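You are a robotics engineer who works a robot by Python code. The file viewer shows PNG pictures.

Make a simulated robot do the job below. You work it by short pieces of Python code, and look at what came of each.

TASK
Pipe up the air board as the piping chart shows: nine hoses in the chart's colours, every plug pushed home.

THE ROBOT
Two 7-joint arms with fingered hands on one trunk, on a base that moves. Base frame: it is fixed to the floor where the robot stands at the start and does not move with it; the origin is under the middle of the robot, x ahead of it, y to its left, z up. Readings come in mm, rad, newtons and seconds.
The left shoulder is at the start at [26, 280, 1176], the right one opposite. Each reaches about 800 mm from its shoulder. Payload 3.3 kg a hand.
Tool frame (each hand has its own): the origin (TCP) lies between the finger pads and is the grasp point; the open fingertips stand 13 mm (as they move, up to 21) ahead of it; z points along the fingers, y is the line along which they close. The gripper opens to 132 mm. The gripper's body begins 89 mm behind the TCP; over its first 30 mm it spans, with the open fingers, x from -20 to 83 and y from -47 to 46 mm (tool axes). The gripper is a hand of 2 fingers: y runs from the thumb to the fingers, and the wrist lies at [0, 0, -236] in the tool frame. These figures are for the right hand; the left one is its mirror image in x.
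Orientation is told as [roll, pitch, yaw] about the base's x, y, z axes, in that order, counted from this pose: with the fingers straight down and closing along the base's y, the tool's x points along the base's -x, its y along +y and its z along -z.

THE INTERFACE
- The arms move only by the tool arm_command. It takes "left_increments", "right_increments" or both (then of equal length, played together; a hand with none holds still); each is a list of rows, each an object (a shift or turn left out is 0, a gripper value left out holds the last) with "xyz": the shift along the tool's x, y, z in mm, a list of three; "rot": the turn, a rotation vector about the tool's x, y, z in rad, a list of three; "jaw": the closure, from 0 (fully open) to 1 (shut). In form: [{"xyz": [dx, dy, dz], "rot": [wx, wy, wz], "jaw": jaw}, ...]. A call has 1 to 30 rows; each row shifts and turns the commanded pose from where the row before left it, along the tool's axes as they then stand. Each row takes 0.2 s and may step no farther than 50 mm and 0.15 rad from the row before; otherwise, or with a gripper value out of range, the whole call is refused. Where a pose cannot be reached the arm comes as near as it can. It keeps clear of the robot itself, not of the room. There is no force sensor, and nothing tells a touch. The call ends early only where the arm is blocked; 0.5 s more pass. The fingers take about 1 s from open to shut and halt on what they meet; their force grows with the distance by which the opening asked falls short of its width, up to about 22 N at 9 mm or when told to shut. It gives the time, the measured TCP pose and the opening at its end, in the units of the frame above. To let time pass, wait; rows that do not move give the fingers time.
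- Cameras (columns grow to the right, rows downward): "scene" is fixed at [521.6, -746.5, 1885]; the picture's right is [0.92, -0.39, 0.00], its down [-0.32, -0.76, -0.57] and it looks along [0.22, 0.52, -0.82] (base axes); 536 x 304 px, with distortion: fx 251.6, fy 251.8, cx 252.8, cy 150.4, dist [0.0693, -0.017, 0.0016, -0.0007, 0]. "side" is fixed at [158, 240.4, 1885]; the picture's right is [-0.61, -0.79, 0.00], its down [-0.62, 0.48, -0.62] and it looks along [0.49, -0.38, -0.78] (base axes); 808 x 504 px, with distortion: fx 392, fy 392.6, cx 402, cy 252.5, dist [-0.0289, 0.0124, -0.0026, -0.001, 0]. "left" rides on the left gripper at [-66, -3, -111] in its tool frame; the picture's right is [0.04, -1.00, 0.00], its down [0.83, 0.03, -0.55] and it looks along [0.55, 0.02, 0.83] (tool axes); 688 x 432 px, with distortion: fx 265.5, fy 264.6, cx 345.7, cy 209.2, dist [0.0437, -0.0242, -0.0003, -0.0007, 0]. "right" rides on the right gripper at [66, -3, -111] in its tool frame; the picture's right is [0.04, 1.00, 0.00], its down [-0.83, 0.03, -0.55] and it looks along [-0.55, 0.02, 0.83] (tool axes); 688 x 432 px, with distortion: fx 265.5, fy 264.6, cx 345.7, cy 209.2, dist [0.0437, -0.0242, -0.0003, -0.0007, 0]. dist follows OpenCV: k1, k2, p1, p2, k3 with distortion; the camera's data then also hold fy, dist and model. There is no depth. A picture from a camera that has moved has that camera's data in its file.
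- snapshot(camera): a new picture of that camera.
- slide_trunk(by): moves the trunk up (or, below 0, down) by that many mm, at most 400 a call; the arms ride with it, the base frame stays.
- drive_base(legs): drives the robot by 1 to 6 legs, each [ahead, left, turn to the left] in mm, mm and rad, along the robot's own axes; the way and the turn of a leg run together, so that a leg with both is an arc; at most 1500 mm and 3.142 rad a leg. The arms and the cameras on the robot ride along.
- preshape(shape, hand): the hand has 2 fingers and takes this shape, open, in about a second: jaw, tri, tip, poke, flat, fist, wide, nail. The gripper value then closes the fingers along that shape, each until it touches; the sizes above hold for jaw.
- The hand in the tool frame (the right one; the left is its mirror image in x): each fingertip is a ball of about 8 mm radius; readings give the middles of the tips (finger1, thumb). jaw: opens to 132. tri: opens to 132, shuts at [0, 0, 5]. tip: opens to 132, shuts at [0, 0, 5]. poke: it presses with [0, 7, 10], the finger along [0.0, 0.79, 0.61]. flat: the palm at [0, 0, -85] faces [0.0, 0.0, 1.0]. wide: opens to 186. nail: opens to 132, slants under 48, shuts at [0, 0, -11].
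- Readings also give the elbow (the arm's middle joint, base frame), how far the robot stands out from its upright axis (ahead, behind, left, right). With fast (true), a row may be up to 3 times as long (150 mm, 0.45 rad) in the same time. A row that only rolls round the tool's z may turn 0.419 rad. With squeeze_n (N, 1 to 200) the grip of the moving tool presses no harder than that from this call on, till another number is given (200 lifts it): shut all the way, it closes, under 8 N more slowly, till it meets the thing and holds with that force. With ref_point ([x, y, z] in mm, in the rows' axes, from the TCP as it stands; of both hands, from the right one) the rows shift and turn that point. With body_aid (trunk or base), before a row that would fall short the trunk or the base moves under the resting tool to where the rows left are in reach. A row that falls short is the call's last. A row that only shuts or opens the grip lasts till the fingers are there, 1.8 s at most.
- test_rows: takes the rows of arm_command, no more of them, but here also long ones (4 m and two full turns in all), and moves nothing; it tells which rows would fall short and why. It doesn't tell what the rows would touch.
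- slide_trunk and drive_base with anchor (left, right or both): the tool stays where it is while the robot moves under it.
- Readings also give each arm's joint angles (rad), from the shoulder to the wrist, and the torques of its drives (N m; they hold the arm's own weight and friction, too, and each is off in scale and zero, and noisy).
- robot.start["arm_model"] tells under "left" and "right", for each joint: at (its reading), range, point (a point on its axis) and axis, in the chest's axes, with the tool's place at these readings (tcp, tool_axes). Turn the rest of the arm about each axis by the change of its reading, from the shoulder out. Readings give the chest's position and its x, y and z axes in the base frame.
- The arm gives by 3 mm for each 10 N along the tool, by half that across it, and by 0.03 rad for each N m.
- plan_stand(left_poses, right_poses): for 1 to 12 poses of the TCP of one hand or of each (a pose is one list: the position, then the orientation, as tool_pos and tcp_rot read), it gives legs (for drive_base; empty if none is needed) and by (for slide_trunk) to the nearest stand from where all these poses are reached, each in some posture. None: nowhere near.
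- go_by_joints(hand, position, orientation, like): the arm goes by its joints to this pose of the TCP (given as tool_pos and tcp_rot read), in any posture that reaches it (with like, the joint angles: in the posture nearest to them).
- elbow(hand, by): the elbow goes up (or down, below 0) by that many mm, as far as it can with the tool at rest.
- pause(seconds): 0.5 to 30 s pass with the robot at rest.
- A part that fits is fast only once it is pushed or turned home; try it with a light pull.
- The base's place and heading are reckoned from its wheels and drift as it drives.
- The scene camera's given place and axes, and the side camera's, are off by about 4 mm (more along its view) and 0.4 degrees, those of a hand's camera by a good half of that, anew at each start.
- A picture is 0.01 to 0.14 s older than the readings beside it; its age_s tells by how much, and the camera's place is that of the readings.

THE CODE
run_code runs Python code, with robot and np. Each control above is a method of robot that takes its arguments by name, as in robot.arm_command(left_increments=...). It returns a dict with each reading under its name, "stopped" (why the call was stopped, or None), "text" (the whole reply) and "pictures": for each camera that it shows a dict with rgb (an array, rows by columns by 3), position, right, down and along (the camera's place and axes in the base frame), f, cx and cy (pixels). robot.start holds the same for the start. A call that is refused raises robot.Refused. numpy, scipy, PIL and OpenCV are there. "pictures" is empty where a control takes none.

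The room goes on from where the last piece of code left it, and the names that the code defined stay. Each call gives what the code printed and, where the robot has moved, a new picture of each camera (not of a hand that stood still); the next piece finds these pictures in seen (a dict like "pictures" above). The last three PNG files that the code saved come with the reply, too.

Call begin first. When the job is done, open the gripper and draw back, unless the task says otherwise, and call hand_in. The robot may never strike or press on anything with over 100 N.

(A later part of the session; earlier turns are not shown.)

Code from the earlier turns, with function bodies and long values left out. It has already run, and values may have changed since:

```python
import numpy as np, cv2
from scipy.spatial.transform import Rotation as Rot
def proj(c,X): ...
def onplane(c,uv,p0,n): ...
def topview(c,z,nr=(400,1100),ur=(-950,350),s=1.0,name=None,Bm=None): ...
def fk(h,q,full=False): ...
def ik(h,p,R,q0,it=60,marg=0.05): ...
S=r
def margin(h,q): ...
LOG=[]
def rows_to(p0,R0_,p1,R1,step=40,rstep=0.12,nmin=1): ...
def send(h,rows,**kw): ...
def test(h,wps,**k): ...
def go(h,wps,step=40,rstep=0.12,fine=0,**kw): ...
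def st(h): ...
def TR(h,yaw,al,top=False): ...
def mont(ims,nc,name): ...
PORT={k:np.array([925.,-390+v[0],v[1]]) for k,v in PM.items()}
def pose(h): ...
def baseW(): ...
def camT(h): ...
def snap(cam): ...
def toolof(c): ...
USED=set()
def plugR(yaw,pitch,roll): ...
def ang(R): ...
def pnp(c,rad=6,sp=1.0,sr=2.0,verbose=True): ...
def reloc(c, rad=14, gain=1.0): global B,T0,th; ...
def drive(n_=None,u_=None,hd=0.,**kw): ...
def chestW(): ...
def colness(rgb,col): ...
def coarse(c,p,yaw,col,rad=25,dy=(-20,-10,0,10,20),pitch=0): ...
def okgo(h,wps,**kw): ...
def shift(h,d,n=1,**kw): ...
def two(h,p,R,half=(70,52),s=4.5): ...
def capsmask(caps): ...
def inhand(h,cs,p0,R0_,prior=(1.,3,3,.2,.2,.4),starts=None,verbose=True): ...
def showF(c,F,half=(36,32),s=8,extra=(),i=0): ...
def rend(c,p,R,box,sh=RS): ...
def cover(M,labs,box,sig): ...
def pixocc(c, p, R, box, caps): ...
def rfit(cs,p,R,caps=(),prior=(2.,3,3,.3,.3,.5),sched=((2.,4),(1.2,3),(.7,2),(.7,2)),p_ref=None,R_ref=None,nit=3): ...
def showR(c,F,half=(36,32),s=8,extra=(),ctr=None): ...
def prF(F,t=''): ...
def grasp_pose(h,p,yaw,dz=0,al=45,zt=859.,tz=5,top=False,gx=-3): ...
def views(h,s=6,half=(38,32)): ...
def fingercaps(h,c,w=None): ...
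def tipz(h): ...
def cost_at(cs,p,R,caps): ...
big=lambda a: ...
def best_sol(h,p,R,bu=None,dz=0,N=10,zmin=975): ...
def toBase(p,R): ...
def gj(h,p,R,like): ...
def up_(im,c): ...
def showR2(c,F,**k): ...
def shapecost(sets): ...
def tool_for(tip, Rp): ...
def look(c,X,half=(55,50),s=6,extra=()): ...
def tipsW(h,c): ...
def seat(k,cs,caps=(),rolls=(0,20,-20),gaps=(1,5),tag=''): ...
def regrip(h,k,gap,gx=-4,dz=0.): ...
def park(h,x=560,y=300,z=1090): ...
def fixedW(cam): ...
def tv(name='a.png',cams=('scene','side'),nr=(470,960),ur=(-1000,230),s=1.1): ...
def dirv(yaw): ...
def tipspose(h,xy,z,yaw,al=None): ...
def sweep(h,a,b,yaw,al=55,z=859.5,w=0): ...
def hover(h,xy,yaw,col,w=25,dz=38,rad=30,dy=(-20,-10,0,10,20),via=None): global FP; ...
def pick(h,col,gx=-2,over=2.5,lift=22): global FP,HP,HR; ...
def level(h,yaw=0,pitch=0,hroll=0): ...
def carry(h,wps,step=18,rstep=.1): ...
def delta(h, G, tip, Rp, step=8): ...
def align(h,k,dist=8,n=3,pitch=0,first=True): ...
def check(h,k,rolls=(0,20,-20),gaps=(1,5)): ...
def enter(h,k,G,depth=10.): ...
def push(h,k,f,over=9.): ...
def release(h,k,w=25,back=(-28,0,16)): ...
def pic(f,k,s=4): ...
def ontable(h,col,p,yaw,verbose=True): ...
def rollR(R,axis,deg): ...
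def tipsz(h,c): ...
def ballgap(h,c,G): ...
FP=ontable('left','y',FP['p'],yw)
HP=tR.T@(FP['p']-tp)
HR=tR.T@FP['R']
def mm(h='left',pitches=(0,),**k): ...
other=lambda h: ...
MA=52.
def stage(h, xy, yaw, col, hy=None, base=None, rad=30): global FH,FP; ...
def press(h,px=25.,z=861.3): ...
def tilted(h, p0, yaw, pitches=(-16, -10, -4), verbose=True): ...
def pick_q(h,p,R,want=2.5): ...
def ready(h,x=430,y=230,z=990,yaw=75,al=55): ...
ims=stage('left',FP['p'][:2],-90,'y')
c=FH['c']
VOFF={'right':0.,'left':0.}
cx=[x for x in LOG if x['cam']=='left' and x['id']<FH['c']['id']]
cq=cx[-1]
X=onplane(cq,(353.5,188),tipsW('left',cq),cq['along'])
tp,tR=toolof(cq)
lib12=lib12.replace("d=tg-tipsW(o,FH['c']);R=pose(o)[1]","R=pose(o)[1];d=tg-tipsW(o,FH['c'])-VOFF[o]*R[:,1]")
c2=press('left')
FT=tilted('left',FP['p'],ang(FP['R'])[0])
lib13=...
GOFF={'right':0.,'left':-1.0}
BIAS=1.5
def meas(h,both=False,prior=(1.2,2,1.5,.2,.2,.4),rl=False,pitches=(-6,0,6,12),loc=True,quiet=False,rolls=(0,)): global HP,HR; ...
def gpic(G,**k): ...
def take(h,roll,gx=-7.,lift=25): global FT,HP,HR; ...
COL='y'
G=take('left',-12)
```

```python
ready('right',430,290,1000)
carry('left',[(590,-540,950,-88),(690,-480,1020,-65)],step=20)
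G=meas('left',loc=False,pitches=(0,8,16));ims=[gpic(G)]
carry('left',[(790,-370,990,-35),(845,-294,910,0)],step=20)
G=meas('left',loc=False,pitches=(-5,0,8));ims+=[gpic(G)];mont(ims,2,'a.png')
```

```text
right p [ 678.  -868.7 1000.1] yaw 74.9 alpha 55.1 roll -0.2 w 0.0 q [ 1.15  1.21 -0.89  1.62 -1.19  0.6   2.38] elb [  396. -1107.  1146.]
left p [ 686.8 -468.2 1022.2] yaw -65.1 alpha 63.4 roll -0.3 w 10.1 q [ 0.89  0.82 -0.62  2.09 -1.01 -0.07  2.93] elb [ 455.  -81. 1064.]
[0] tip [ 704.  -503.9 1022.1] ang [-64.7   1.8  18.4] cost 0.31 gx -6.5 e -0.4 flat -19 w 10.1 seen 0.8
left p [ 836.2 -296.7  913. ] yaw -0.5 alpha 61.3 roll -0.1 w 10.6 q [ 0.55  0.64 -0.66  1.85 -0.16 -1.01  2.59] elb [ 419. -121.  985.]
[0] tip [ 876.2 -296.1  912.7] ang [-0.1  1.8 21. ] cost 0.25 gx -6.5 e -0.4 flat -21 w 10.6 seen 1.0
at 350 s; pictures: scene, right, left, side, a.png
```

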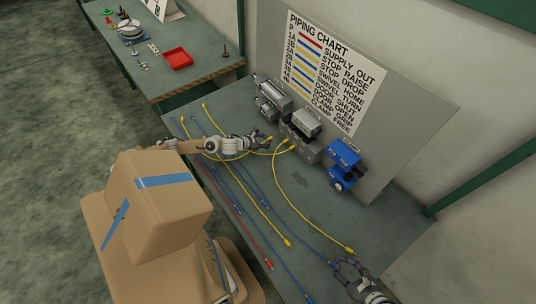

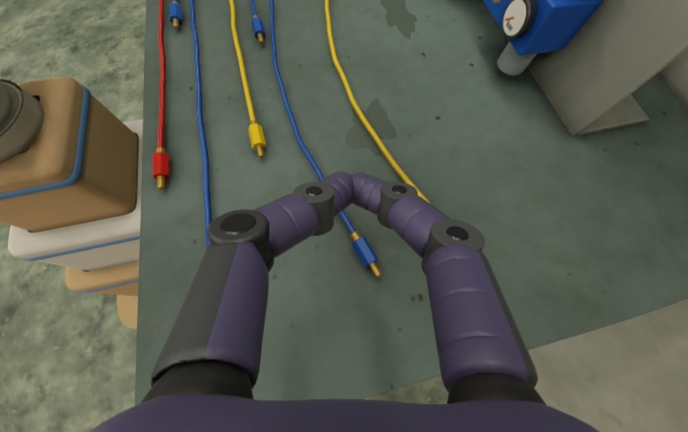

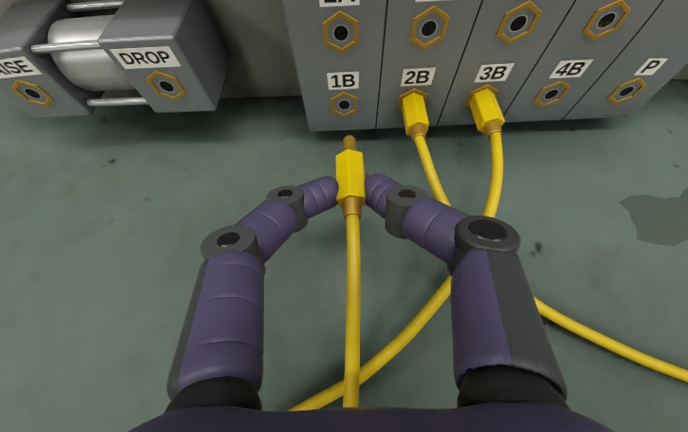

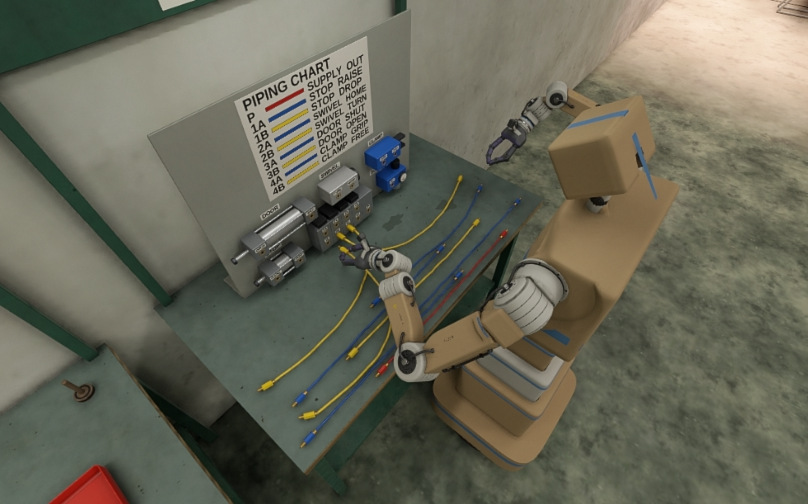

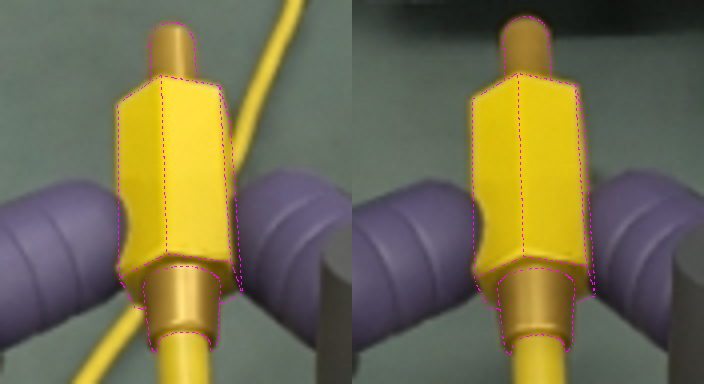

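```python
def plug_in(h,k,over=7.5,w=22,back=(-28,0,16)):
    G=align(h,k);ims=[gpic(G,extra=[PORT[k]],ctr=G['tip'])]
    try:
        if np.abs(G['tip']-PORT[k])[1:].max()>1.1: print('not lined up');return
        f=enter(h,k,G,depth=9);ims.append(pic(f,k))
        if f['gap']>11.5 or abs(ang(f['R'])[0])>4: print('did not enter cleanly');return
        f=push(h,k,f,over);ims.append(pic(f,k))
        if f['gap']>1.0:
            print('again');shift(h,[over-2.5,0,0],2);f=push(h,k,dict(f,gap=0),2.5+f['gap']);shift(h,[-(over-2.5),0,0],2)
        f=release(h,k,w,back);ims.append(pic(f,k))
        if f['gap']<1.0: USED.add(k)
    finally: mont(ims,4,'a.png');st(h)
plug_in('left','1B')
```

```text
pnp left 15 d [-0.5 -0.1 -0.8 -1.2  1.3  0.5] rms 0.05
[15] tip [ 875.4 -296.4  911.9] ang [-0.1  1.6 21. ] cost 0.24 gx -6.3 e -0.7 flat -21 w 10.6 seen 1.0
[11] tip [ 916.8 -294.7  890.4] ang [-0.2  0.5 20.5] cost 0.23 gx -6.6 e -0.4 flat -21 w 10.4 seen 1.0
[11] tip [ 917.  -293.3  889.9] ang [-0.1  0.8 20.6] cost 0.24 gx -6.8 e -0.1 flat -21 w 10.4 seen 1.0
[11] tip [ 916.  -293.2  890.5] ang [-0.1 -0.1 21.2] cost 0.23 gx -6.0 e -1.3 flat -22 w 10.4 seen 1.0
[10] 1B gap 6.7 off [ 0.1 -0. ] ang [ 0.   0.1 21.6] cost 0.23
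    tips-port [-26.1  -0.4  -0.6] w 10.6
[9] 1B gap 0.7 off [-0.  0.] ang [ 0.2  0.  22.5] cost 0.36
    tips-port [-17.5  -0.7  -1.8] w 11.8
[13] 1B gap 0.6 off [ 0.1 -0. ] ang [ 0.4  0.  23.8] cost 0.26
    tips-port [-43.6  -0.3  13.9] w 20.3
left p [ 876.7 -294.4  906.2] yaw -0.6 alpha 60.1 roll -0.3 w 20.3 q [ 0.64  0.55 -0.63  1.63 -0.23 -0.93  2.56] elb [ 446. -145.  990.]
at 358 s; pictures: scene, left, side, a.png
```

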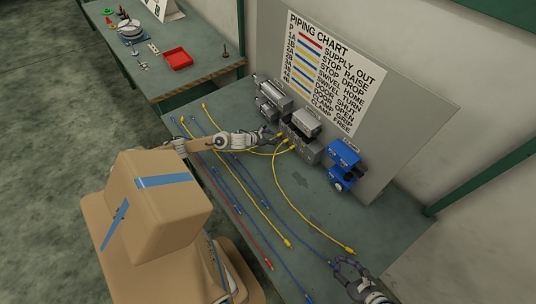

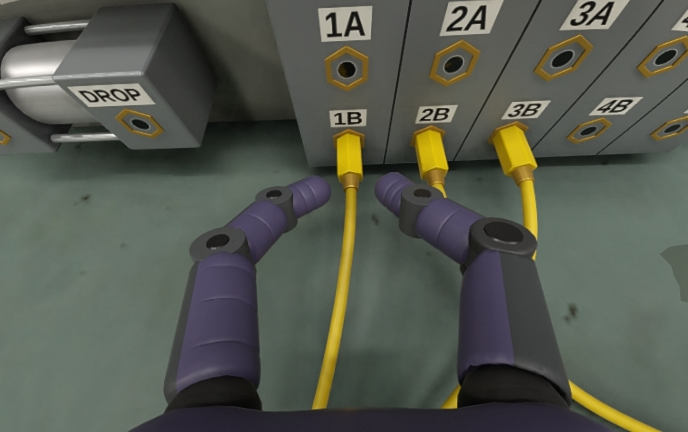

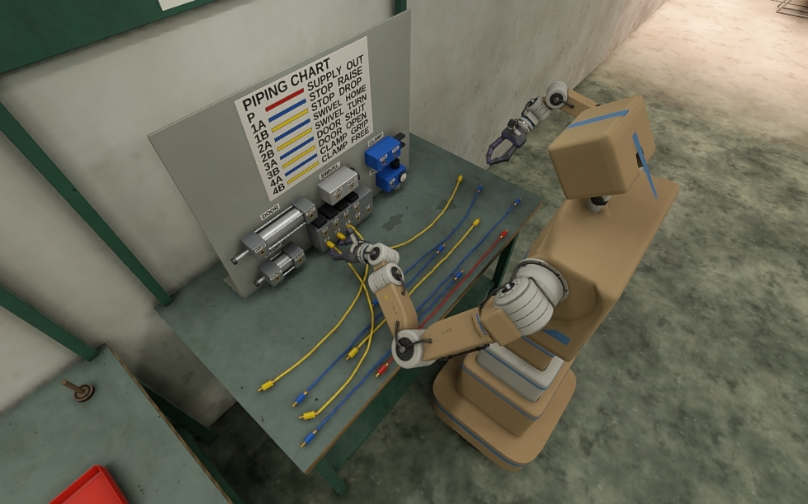

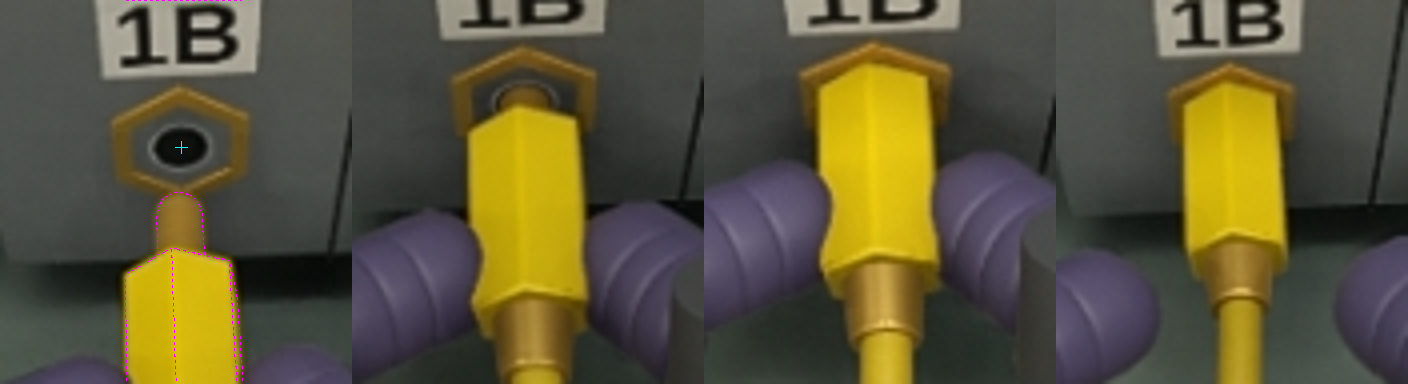

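```python
shift('left',[-40,0,60],2);ready('left',430,290,1010)
drive(250,-90)
ready('right',400,170,1000);ready('left',400,170,1000)
cr=snap('right');cl=snap('left')
def tvh(cs,nr,ur,s=2,name='a.png'): mont([topview(c,856,nr,ur,s,Bm=np.eye(3)) for c in cs],1,name)
tvh([cr,cl],(480,800),(-400,220),1.8)
```

```text
left p [ 678.6 -283.6 1008.4] yaw -75.0 alpha 54.9 roll -0.2 w 20.9 q [ 1.77  1.27 -1.75  1.71 -0.78  0.71  2.59] elb [ 392.  -10. 1202.]
base [255.95 -81.78   0.  ]
right p [ 655.  -251.6 1000.3] yaw 75.3 alpha 55.1 roll -0.0 w 0.0 q [ 1.08  1.07 -0.87  2.04 -1.    0.27  2.8 ] elb [ 432. -601. 1121.]
left p [655.5  85.2 999.1] yaw -75.1 alpha 54.8 roll -0.1 w 20.9 q [ 1.67  1.16 -1.7   2.06 -0.59  0.33  2.89] elb [ 426.  459. 1194.]
at 369 s; pictures: scene, right, left, side, a.png
```

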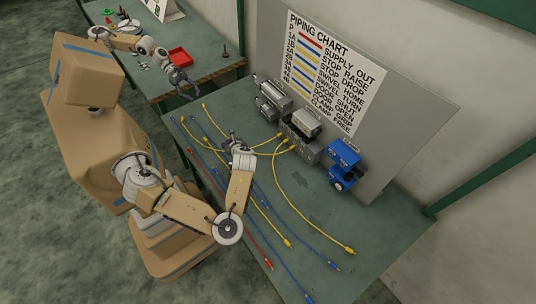

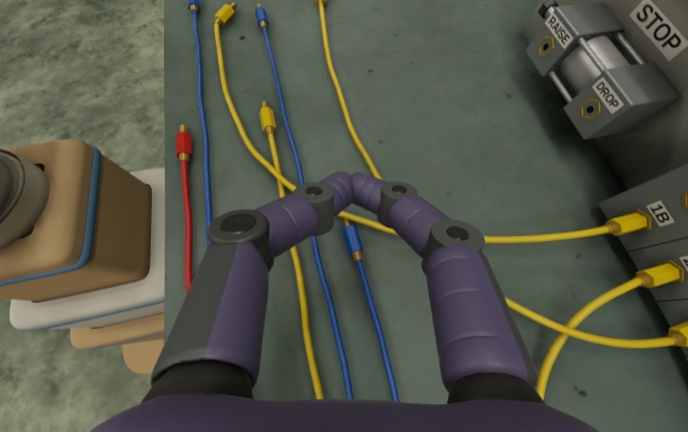

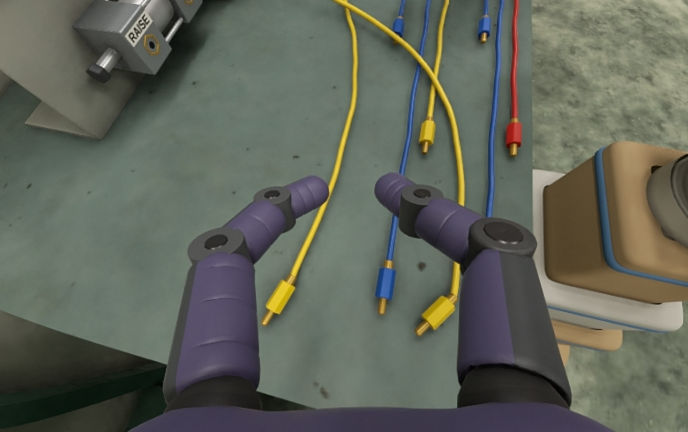

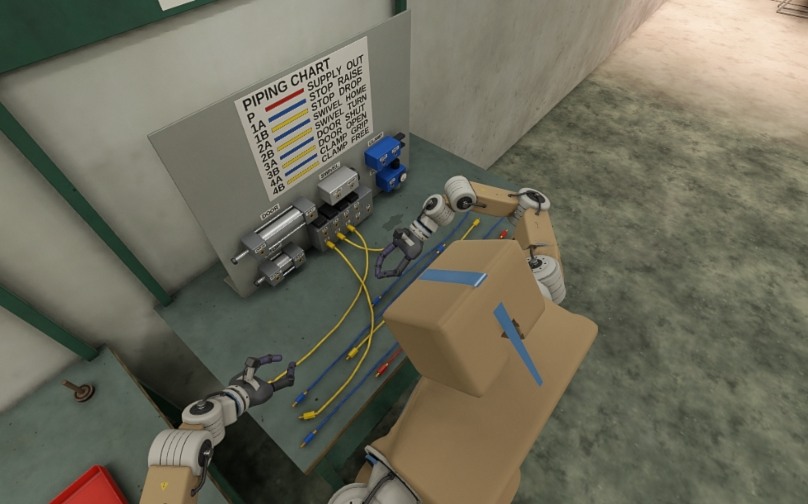

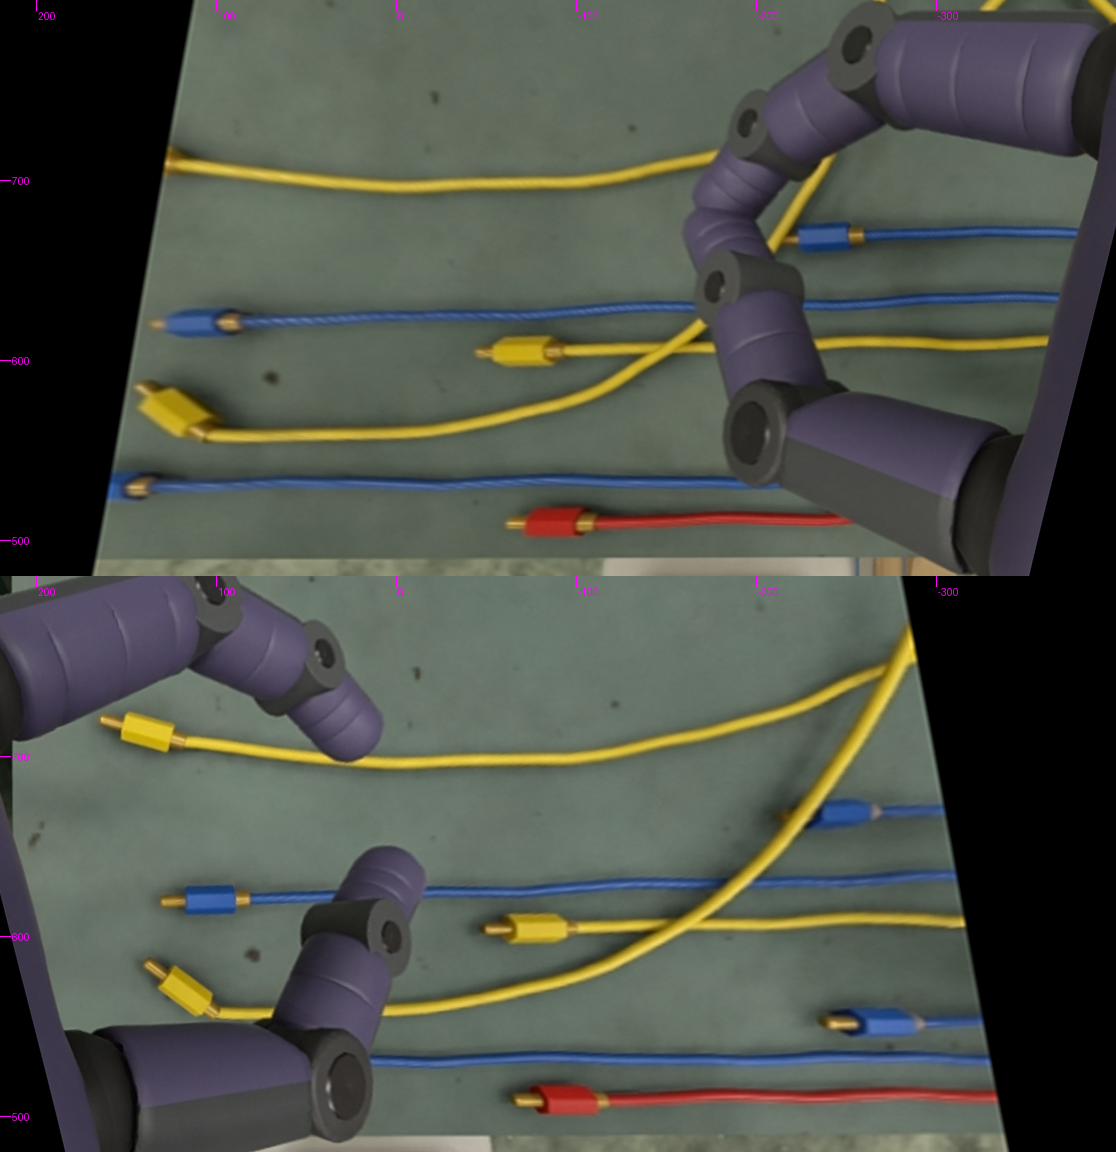

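```python
drive(250,90)
COL='y';ims=stage('right',(571,119),55,'y',hy=-112);mont(ims,2,'a.png')
```

```text
base [248.42  86.    -0.  ]
right hand would fall short: row 3, 4, 5, 6 (row 3: joint 5, 7 at its end (1 is at the shoulder); short by 35.0 mm and 0.07 rad; another posture of the arm reaches the last pose; with body_aid the robot looks for a place from which the rows are in reach)
right fingertips at the last pose, as now bent (base frame): [[529.0, 229.0, 901.0], [522.0, 231.0, 902.0]]
Traceback (most recent call last):
  File "code72", line 3, in <module>
    COL='y';ims=stage('right',(571,119),55,'y',hy=-112);mont(ims,2,'a.png')
                ~~~~~^^^^^^^^^^^^^^^^^^^^^^^^^^^^^^^^^^
RuntimeError: out of reach
at 370 s; pictures: scene, right, left, side
```

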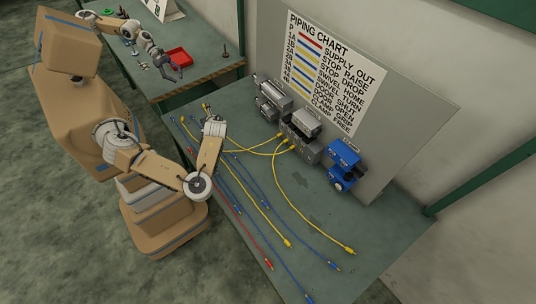

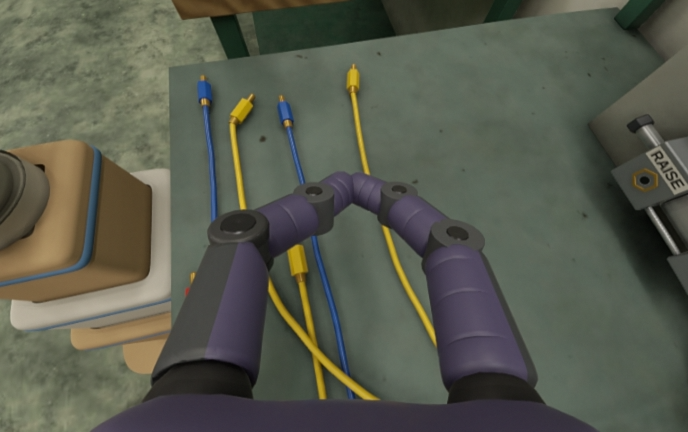

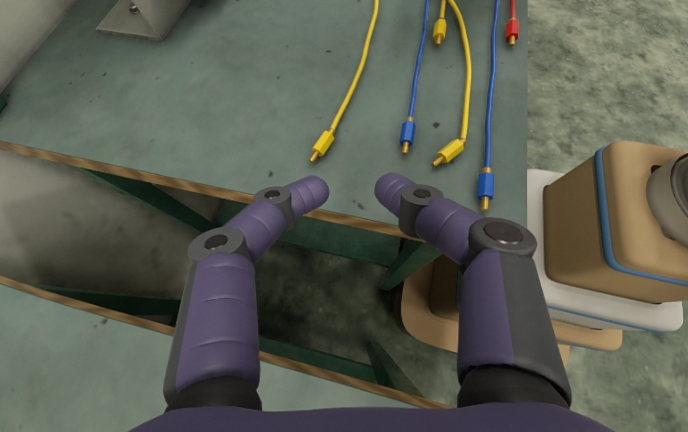

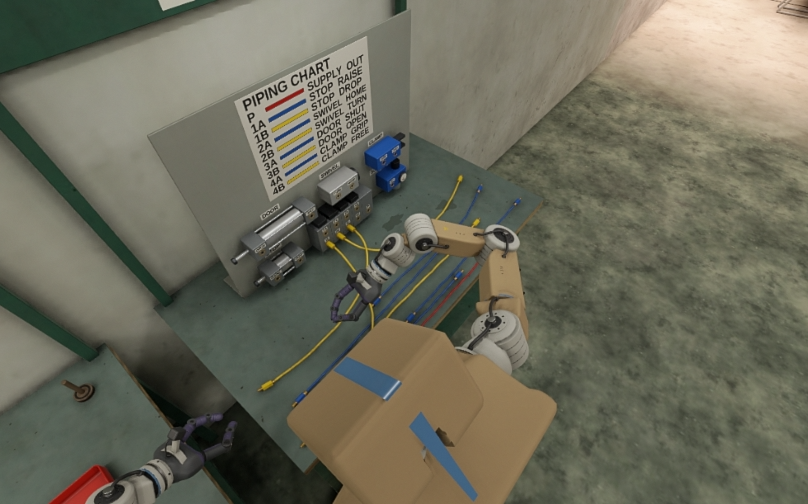

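```python
drive(150,90)
ims=stage('right',(571,119),55,'y',hy=-112);mont(ims,2,'a.png')
```

```text
base [149.07  95.01   0.  ]
right hand would fall short: row 3, 4, 5 (row 3: joint 5, 7 at its end (1 is at the shoulder); short by 12.0 mm and 0.035 rad; another posture of the arm reaches the last pose; with body_aid the robot looks for a place from which the rows are in reach)
right fingertips at the last pose, as now bent (base frame): [[530.0, 230.0, 901.0], [522.0, 232.0, 902.0]]
Traceback (most recent call last):
  File "code73", line 3, in <module>
    ims=stage('right',(571,119),55,'y',hy=-112);mont(ims,2,'a.png')
RuntimeError: out of reach
at 372 s; pictures: scene, right, left, side
```

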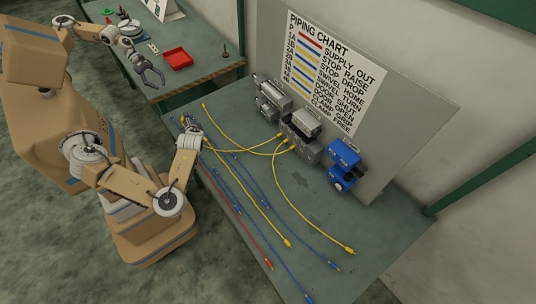

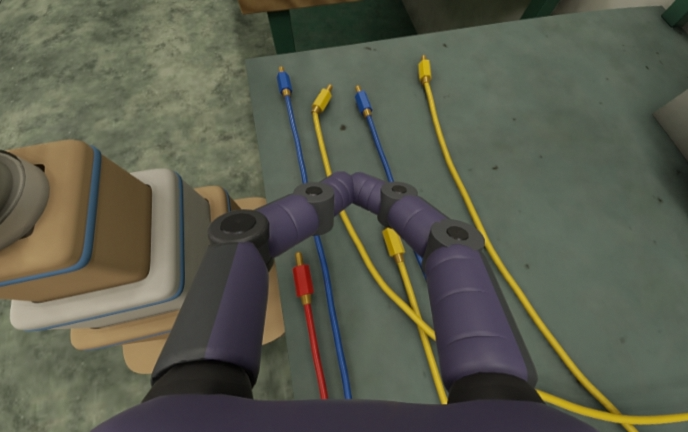

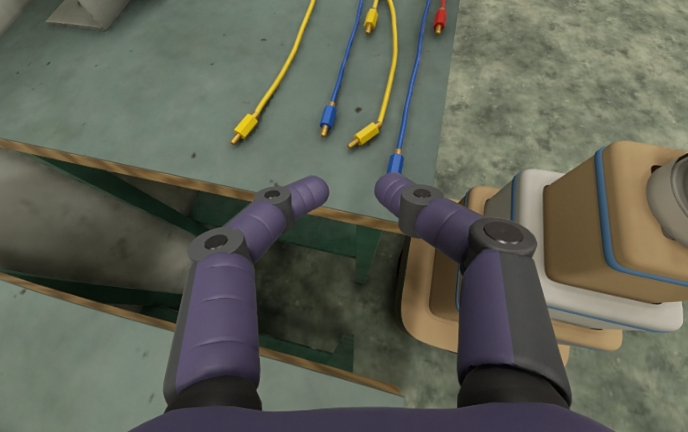

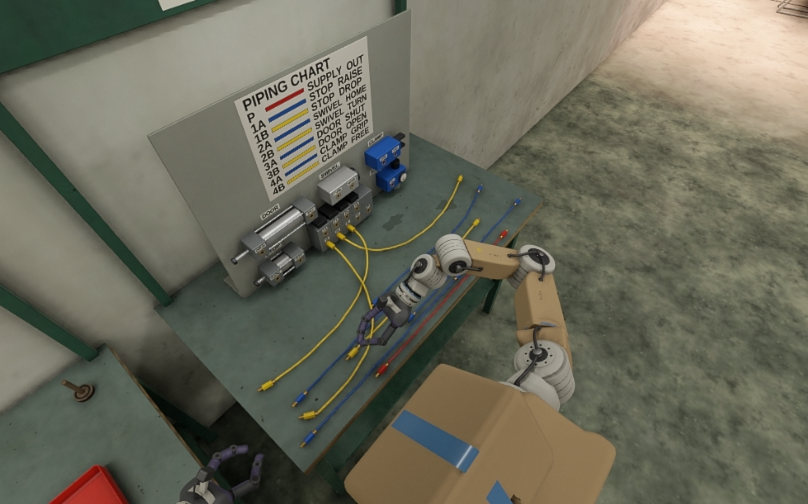

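```python
def trygo(h,opts,**k):
    for w in opts:
        t_=test(h,w)
        if 'every row' in t_['text']: return go(h,w,**k)
    print(t_['text']);raise RuntimeError('out of reach')
lib12=lib12.replace("okgo(h,[(gm[0]+[0,0,45],gm[1]),gm])","trygo(h,[[(gm[0]+[0,0,v],gm[1]),gm] for v in(45,20,0)])").replace("okgo(o,[(gh[0]+[0,0,50],gh[1]),gh])","trygo(o,[[(gh[0]+[0,0,v],gh[1]),gh] for v in(50,20,0)])");open('lib12.py','w').write(lib12);exec(lib12)
ims=stage('right',(571,119),55,'y',hy=-112);mont(ims,2,'a.png')
```

```text
plug sc 0.90 [570.  118.3 857. ] [53.3 -0.6  0.5] med 0.20 inl 73/95
plug sc 0.93 [571.3 119.3 857. ] [53.5 -0.9 -0.9] med 0.16 inl 69/85
right p [555.5  95.7 903.7] yaw 55.1 alpha 51.9 roll -0.2 w 21.0 q [ 0.57  0.23 -0.58  2.04 -1.3  -0.86  2.88] elb [ 346. -230.  956.]
left p [605.6 165.4 898.5] yaw -113.6 alpha 49.7 roll 0.1 w 0.2 q [ 1.6   0.25 -2.06  0.9  -0.67  1.09  2.22] elb [ 470.  429. 1176.]
at 380 s; pictures: scene, right, left, side, a.png
```

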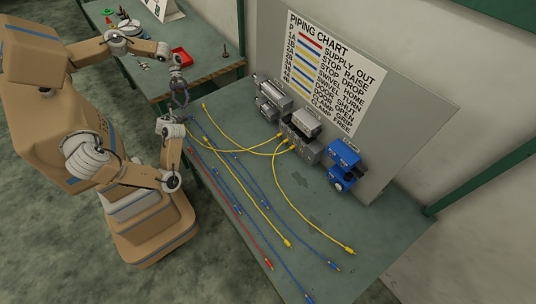

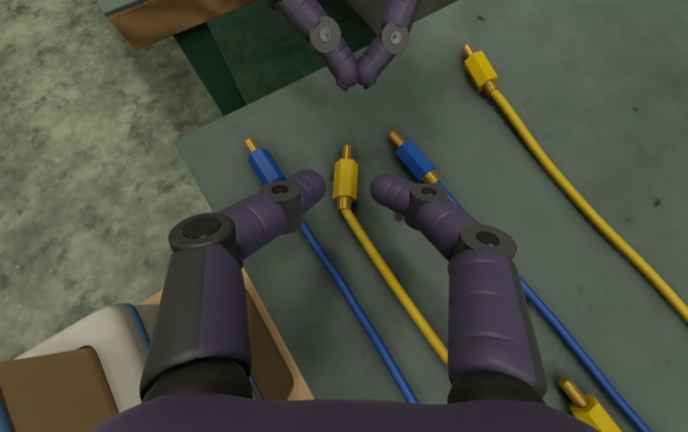

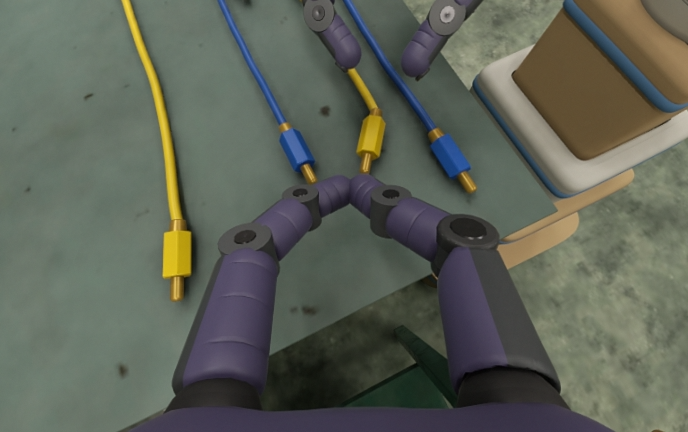

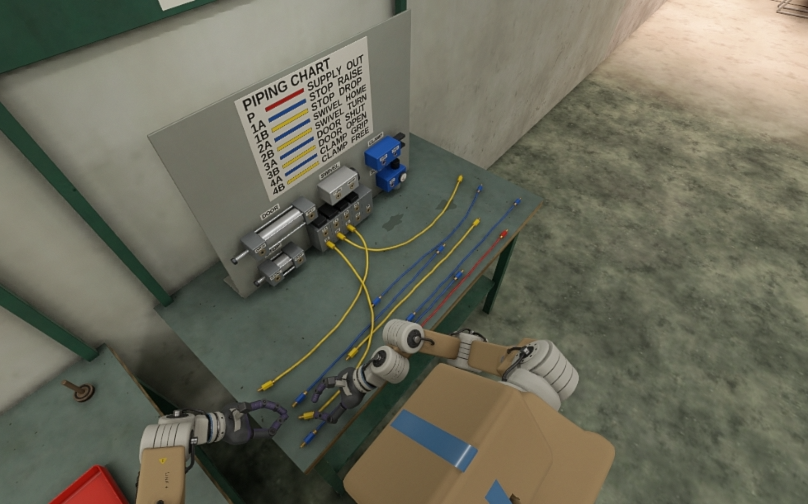

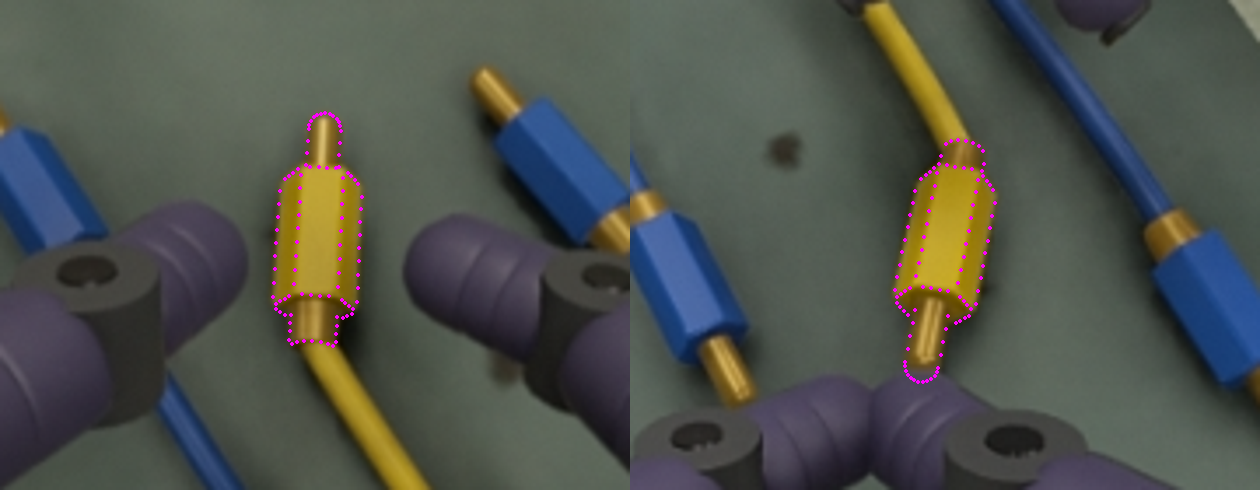

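```python
def notch(o,c):
    f=c['rgb'].astype('f');m=cv2.GaussianBlur(((f[...,2]-f[...,1]>5)&(f[...,0]-f[...,1]>-4)).astype('f'),(0,0),.7)
    xs=np.arange(340,361);top=[]
    for x in xs:
        col=m[165:200,x];j=np.argmax(col>.5) if (col>.5).any() else 0;top.append(165+j)
    top=np.array(top,float);i=np.where(top==top[4:-4].max())[0];x=xs[i[(i>=4)&(i<len(xs)-4)]].mean()
    X=onplane(c,(x,187),tipsW(o,c),c['along']);tp,tR=toolof(c);VOFF[o]=float((tR.T@(X-tp))[1]);print('notch x',x,'off %.1f'%VOFF[o])
def tip_take(h,roll,**k):
    global FT
    notch(other(h),FH['c']);c2=press(h);FT=tilted(h,FP['p'],ang(FP['R'])[0]);ims=[showR2(FT['c'],dict(FT,p=FT['raw']),s=4,half=(44,48))]
    try:
        if ang(FT['R'])[1]>-9: print('not tipped');return None
        G=take(h,roll,**k);ims.append(gpic(G));return G
    finally: mont(ims,2,'a.png')
G=tip_take('right',-12)
```

```text
notch x 349.5 off 0.8
helper tips [583.  140.6 863.1] want [586.2 139.4] dtorque [-2.76  1.01 -0.68]
tilted [571.4 118.4 860.4] [ 59.6 -15.8   0.5] cost 0.14 slide z 0.6
tilted [571.2 118.6 860.3] [ 60.1 -15.2  -1. ] cost 0.16 slide z 1.3
tips-target [-0.9  0.3  0.6]
[0] tip [585.  142.7 877.6] ang [ 60.5 -13.9   7.9] cost 0.17 gx -5.7 e -0.0 flat -20 w 10.8 seen 1.0
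at 390 s; pictures: scene, right, left, side, a.png
```

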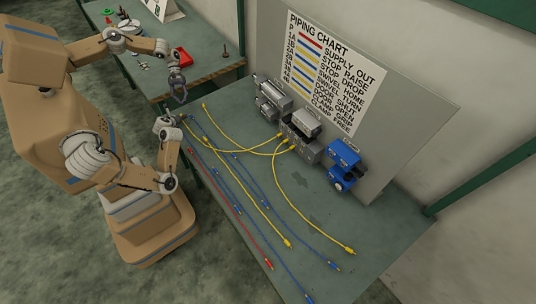

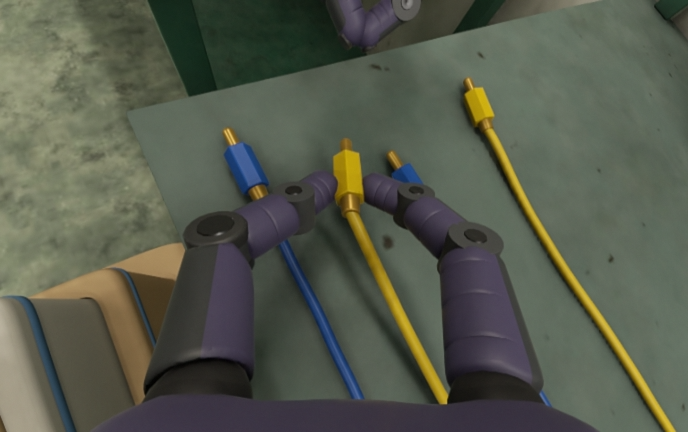

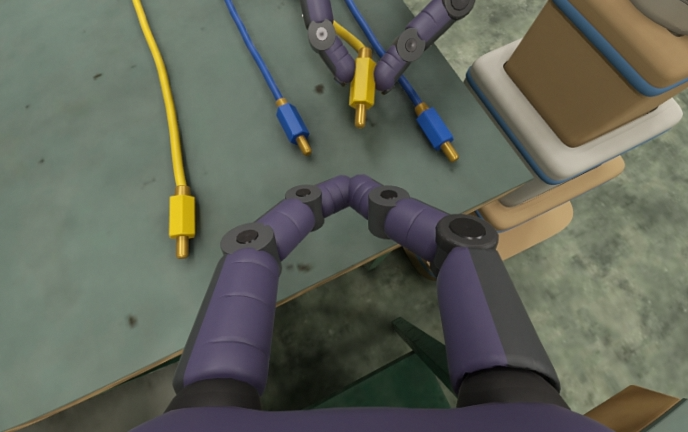

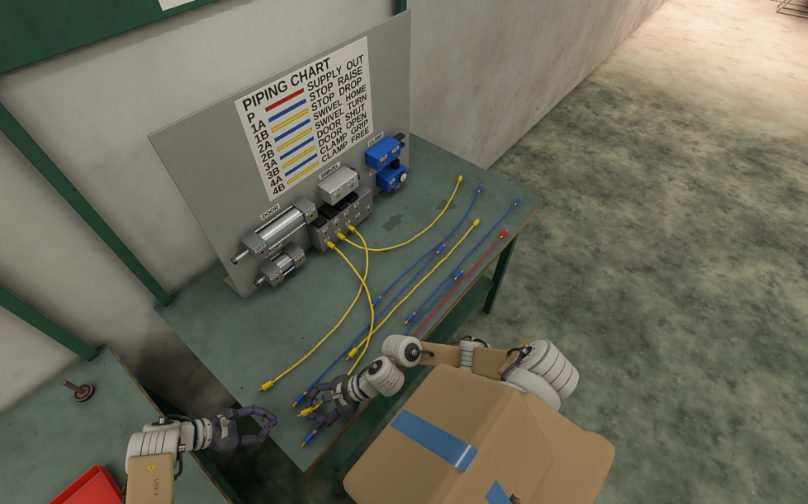

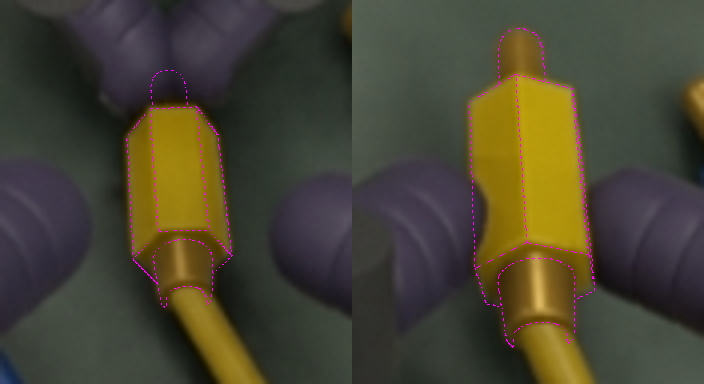

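```python
ready('left',430,290,1010)
carry('right',[(630,60,950,58)])
drive(250,60)
carry('right',[(790,-70,975,30),(840,-180,935,0)])
G=meas('right',loc=False,pitches=(0,5))
plug_in('right','DROP')
```

```text
left p [ 577.7  384.2 1011.5] yaw -75.1 alpha 55.1 roll -0.2 w 0.2 q [ 1.75  1.28 -1.72  1.71 -0.8   0.72  2.57] elb [ 291.  653. 1198.]
right p [624.2  50.8 951.3] yaw 54.2 alpha 65.7 roll 0.0 w 10.8 q [ 0.52  0.36 -0.38  1.94 -1.03 -0.53  2.53] elb [ 332. -268.  957.]
base [251.97  56.29  -0.  ]
right p [ 828.4 -178.9  935.5] yaw -4.1 alpha 65.5 roll 0.2 w 9.4 q [ 0.55  0.48 -0.88  1.9   0.62 -1.14  1.99] elb [ 434. -330.  966.]
[0] tip [ 868.1 -180.6  933.9] ang [-3.9  0.2 23. ] cost 0.23 gx -6.8 e 0.8 flat -23 w 9.4 seen 1.0
pnp right 15 d [-1.4 -7.7  0.5 -0.6  3.4 -4.3] rms 0.05
[15] tip [ 866.1 -188.9  934.1] ang [-4.5  0.1 23.5] cost 0.22 gx -6.8 e 0.7 flat -24 w 9.4 seen 1.0
[9] tip [ 916.6 -180.7  911.4] ang [-0.5 -1.4 23.3] cost 0.22 gx -5.6 e -0.6 flat -23 w 9.2 seen 1.0
[8] tip [ 916.6 -180.   910.1] ang [ 0.2 -2.1 23.6] cost 0.23 gx -5.2 e -1.0 flat -24 w 9.1 seen 1.0
[7] DROP gap 12.9 off [-0.1  0.1] ang [ 0.7 -4.4 27.1] cost 0.29
    tips-port [-31.1   1.4   1.7] w 11.0
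did not enter cleanly
right p [ 889.6 -180.1  913. ] yaw 0.3 alpha 65.3 roll 0.1 w 11.0 q [ 0.58  0.35 -0.63  1.57  0.14 -0.89  2.15] elb [ 447. -298.  965.]
at 405 s; pictures: scene, right, left, side, a.png
```

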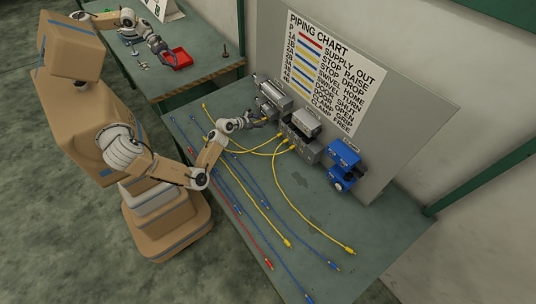

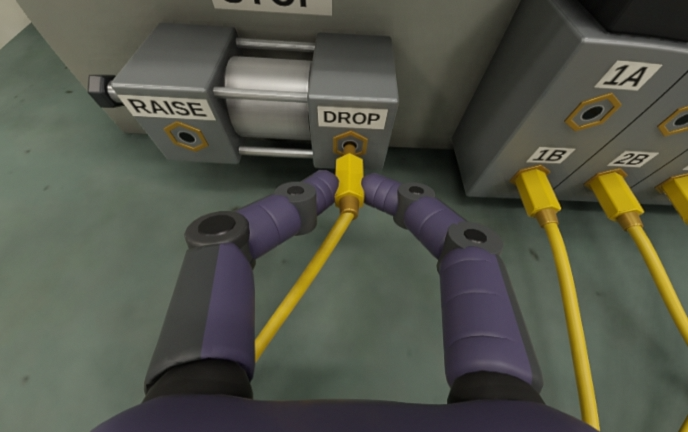

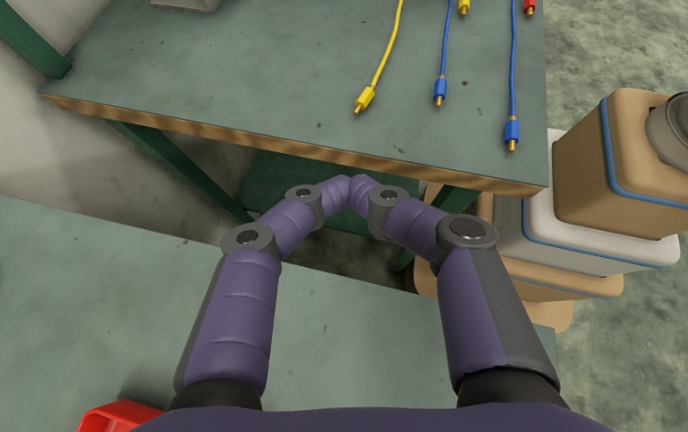

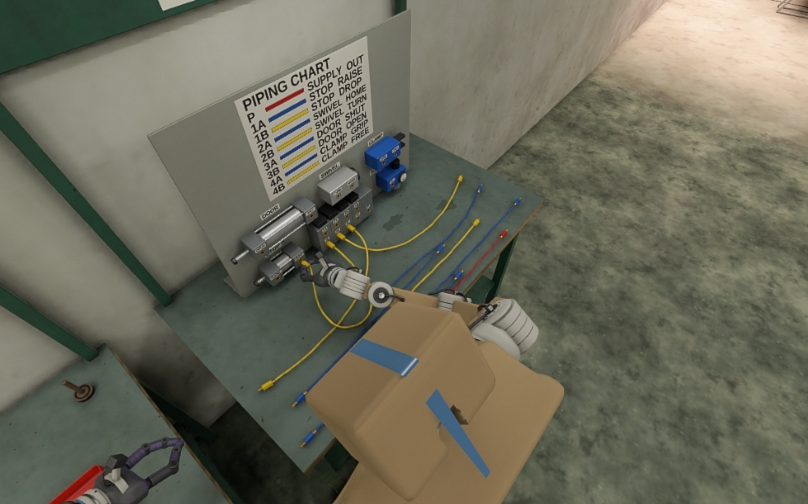

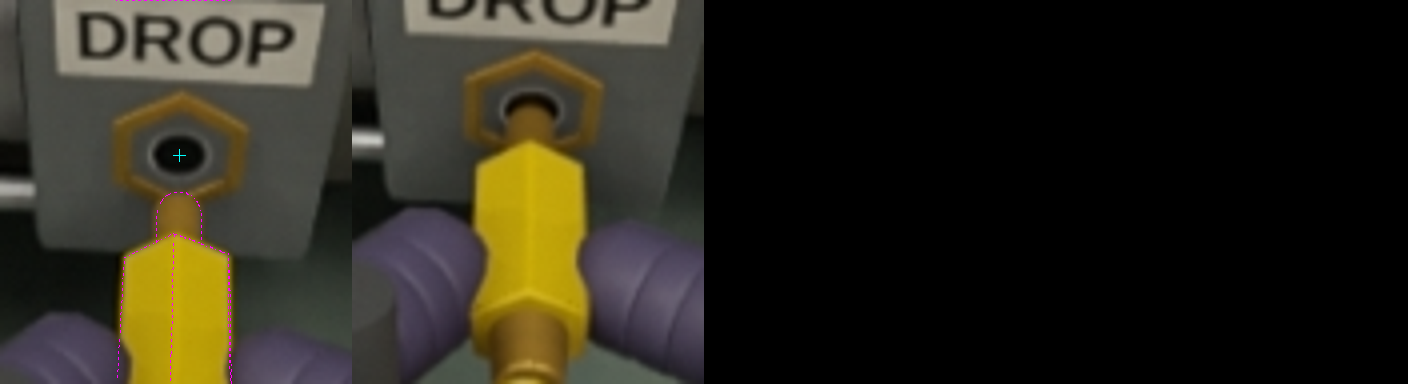

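```python
c=LOG[-1] if LOG[-1]['cam']=='right' else None
c=pnp(snap('right'));tp,tR=toolof(c);caps=fingercaps('right',c)
for pt in(-3,-9):
    R=plugR(0,np.radians(pt),np.radians(25));F=rfit([c],PORT['DROP']-[27,0,0],R,caps,prior=(3,2,3,.2,.2,.3));prF(F)
v=F['p']-c['position'];v/=np.linalg.norm(v);print('tips',tipsW('right',c),'ray',v)
for s_ in(-3,-1.5,0,1.5): 
    b_=F['p']+s_*v+25.6*F['R'][:,0];print(s_,'ball centre',(b_-PORT['DROP']).round(1),'grip',(F['R'].T@(tipsW('right',c)-F['p']-s_*v)).round(1))
im=showR2(c,F,s=7,half=(44,52),extra=[PORT['DROP']])
shift('right',[-13,0,0],3);G=meas('right',pitches=(-8,-4,0));mont([im,gpic(G,s=7,half=(44,52),extra=[PORT['DROP']])],2,'a.png')
```

```text
pnp right 7 d [-0.5  0.   0.3  1.1  1.3  0.4] rms 0.05
 p [ 897.2 -180.   911.9] tip [ 926.  -179.7  908.7] ang [ 0.7 -6.3 27.4] cost 0.30 sdtip [0.12 0.07 0.09]
 p [ 897.3 -180.   911.7] tip [ 926.1 -179.7  908.6] ang [ 0.7 -6.2 27.5] cost 0.30 sdtip [0.13 0.07 0.09]
tips [ 893.89 -178.65  911.72] ray [ 0.61 -0.03 -0.79]
-3 ball centre [-4.1  0.3  1.4] grip [-1.3 -0.  -2.9]
-1.5 ball centre [-3.2  0.3  0.2] grip [-2.3  0.5 -1.9]
0 ball centre [-2.2  0.3 -1. ] grip [-3.4  1.1 -1. ]
1.5 ball centre [-1.3  0.2 -2.2] grip [-4.4  1.6 -0.1]
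[8] tip [ 919.2 -179.6  909.9] ang [ 2.5 -3.9 28.4] cost 0.32 gx -3.6 e -1.5 flat -28 w 11.1 seen 1.0
at 407 s; pictures: scene, right, side, a.png
```

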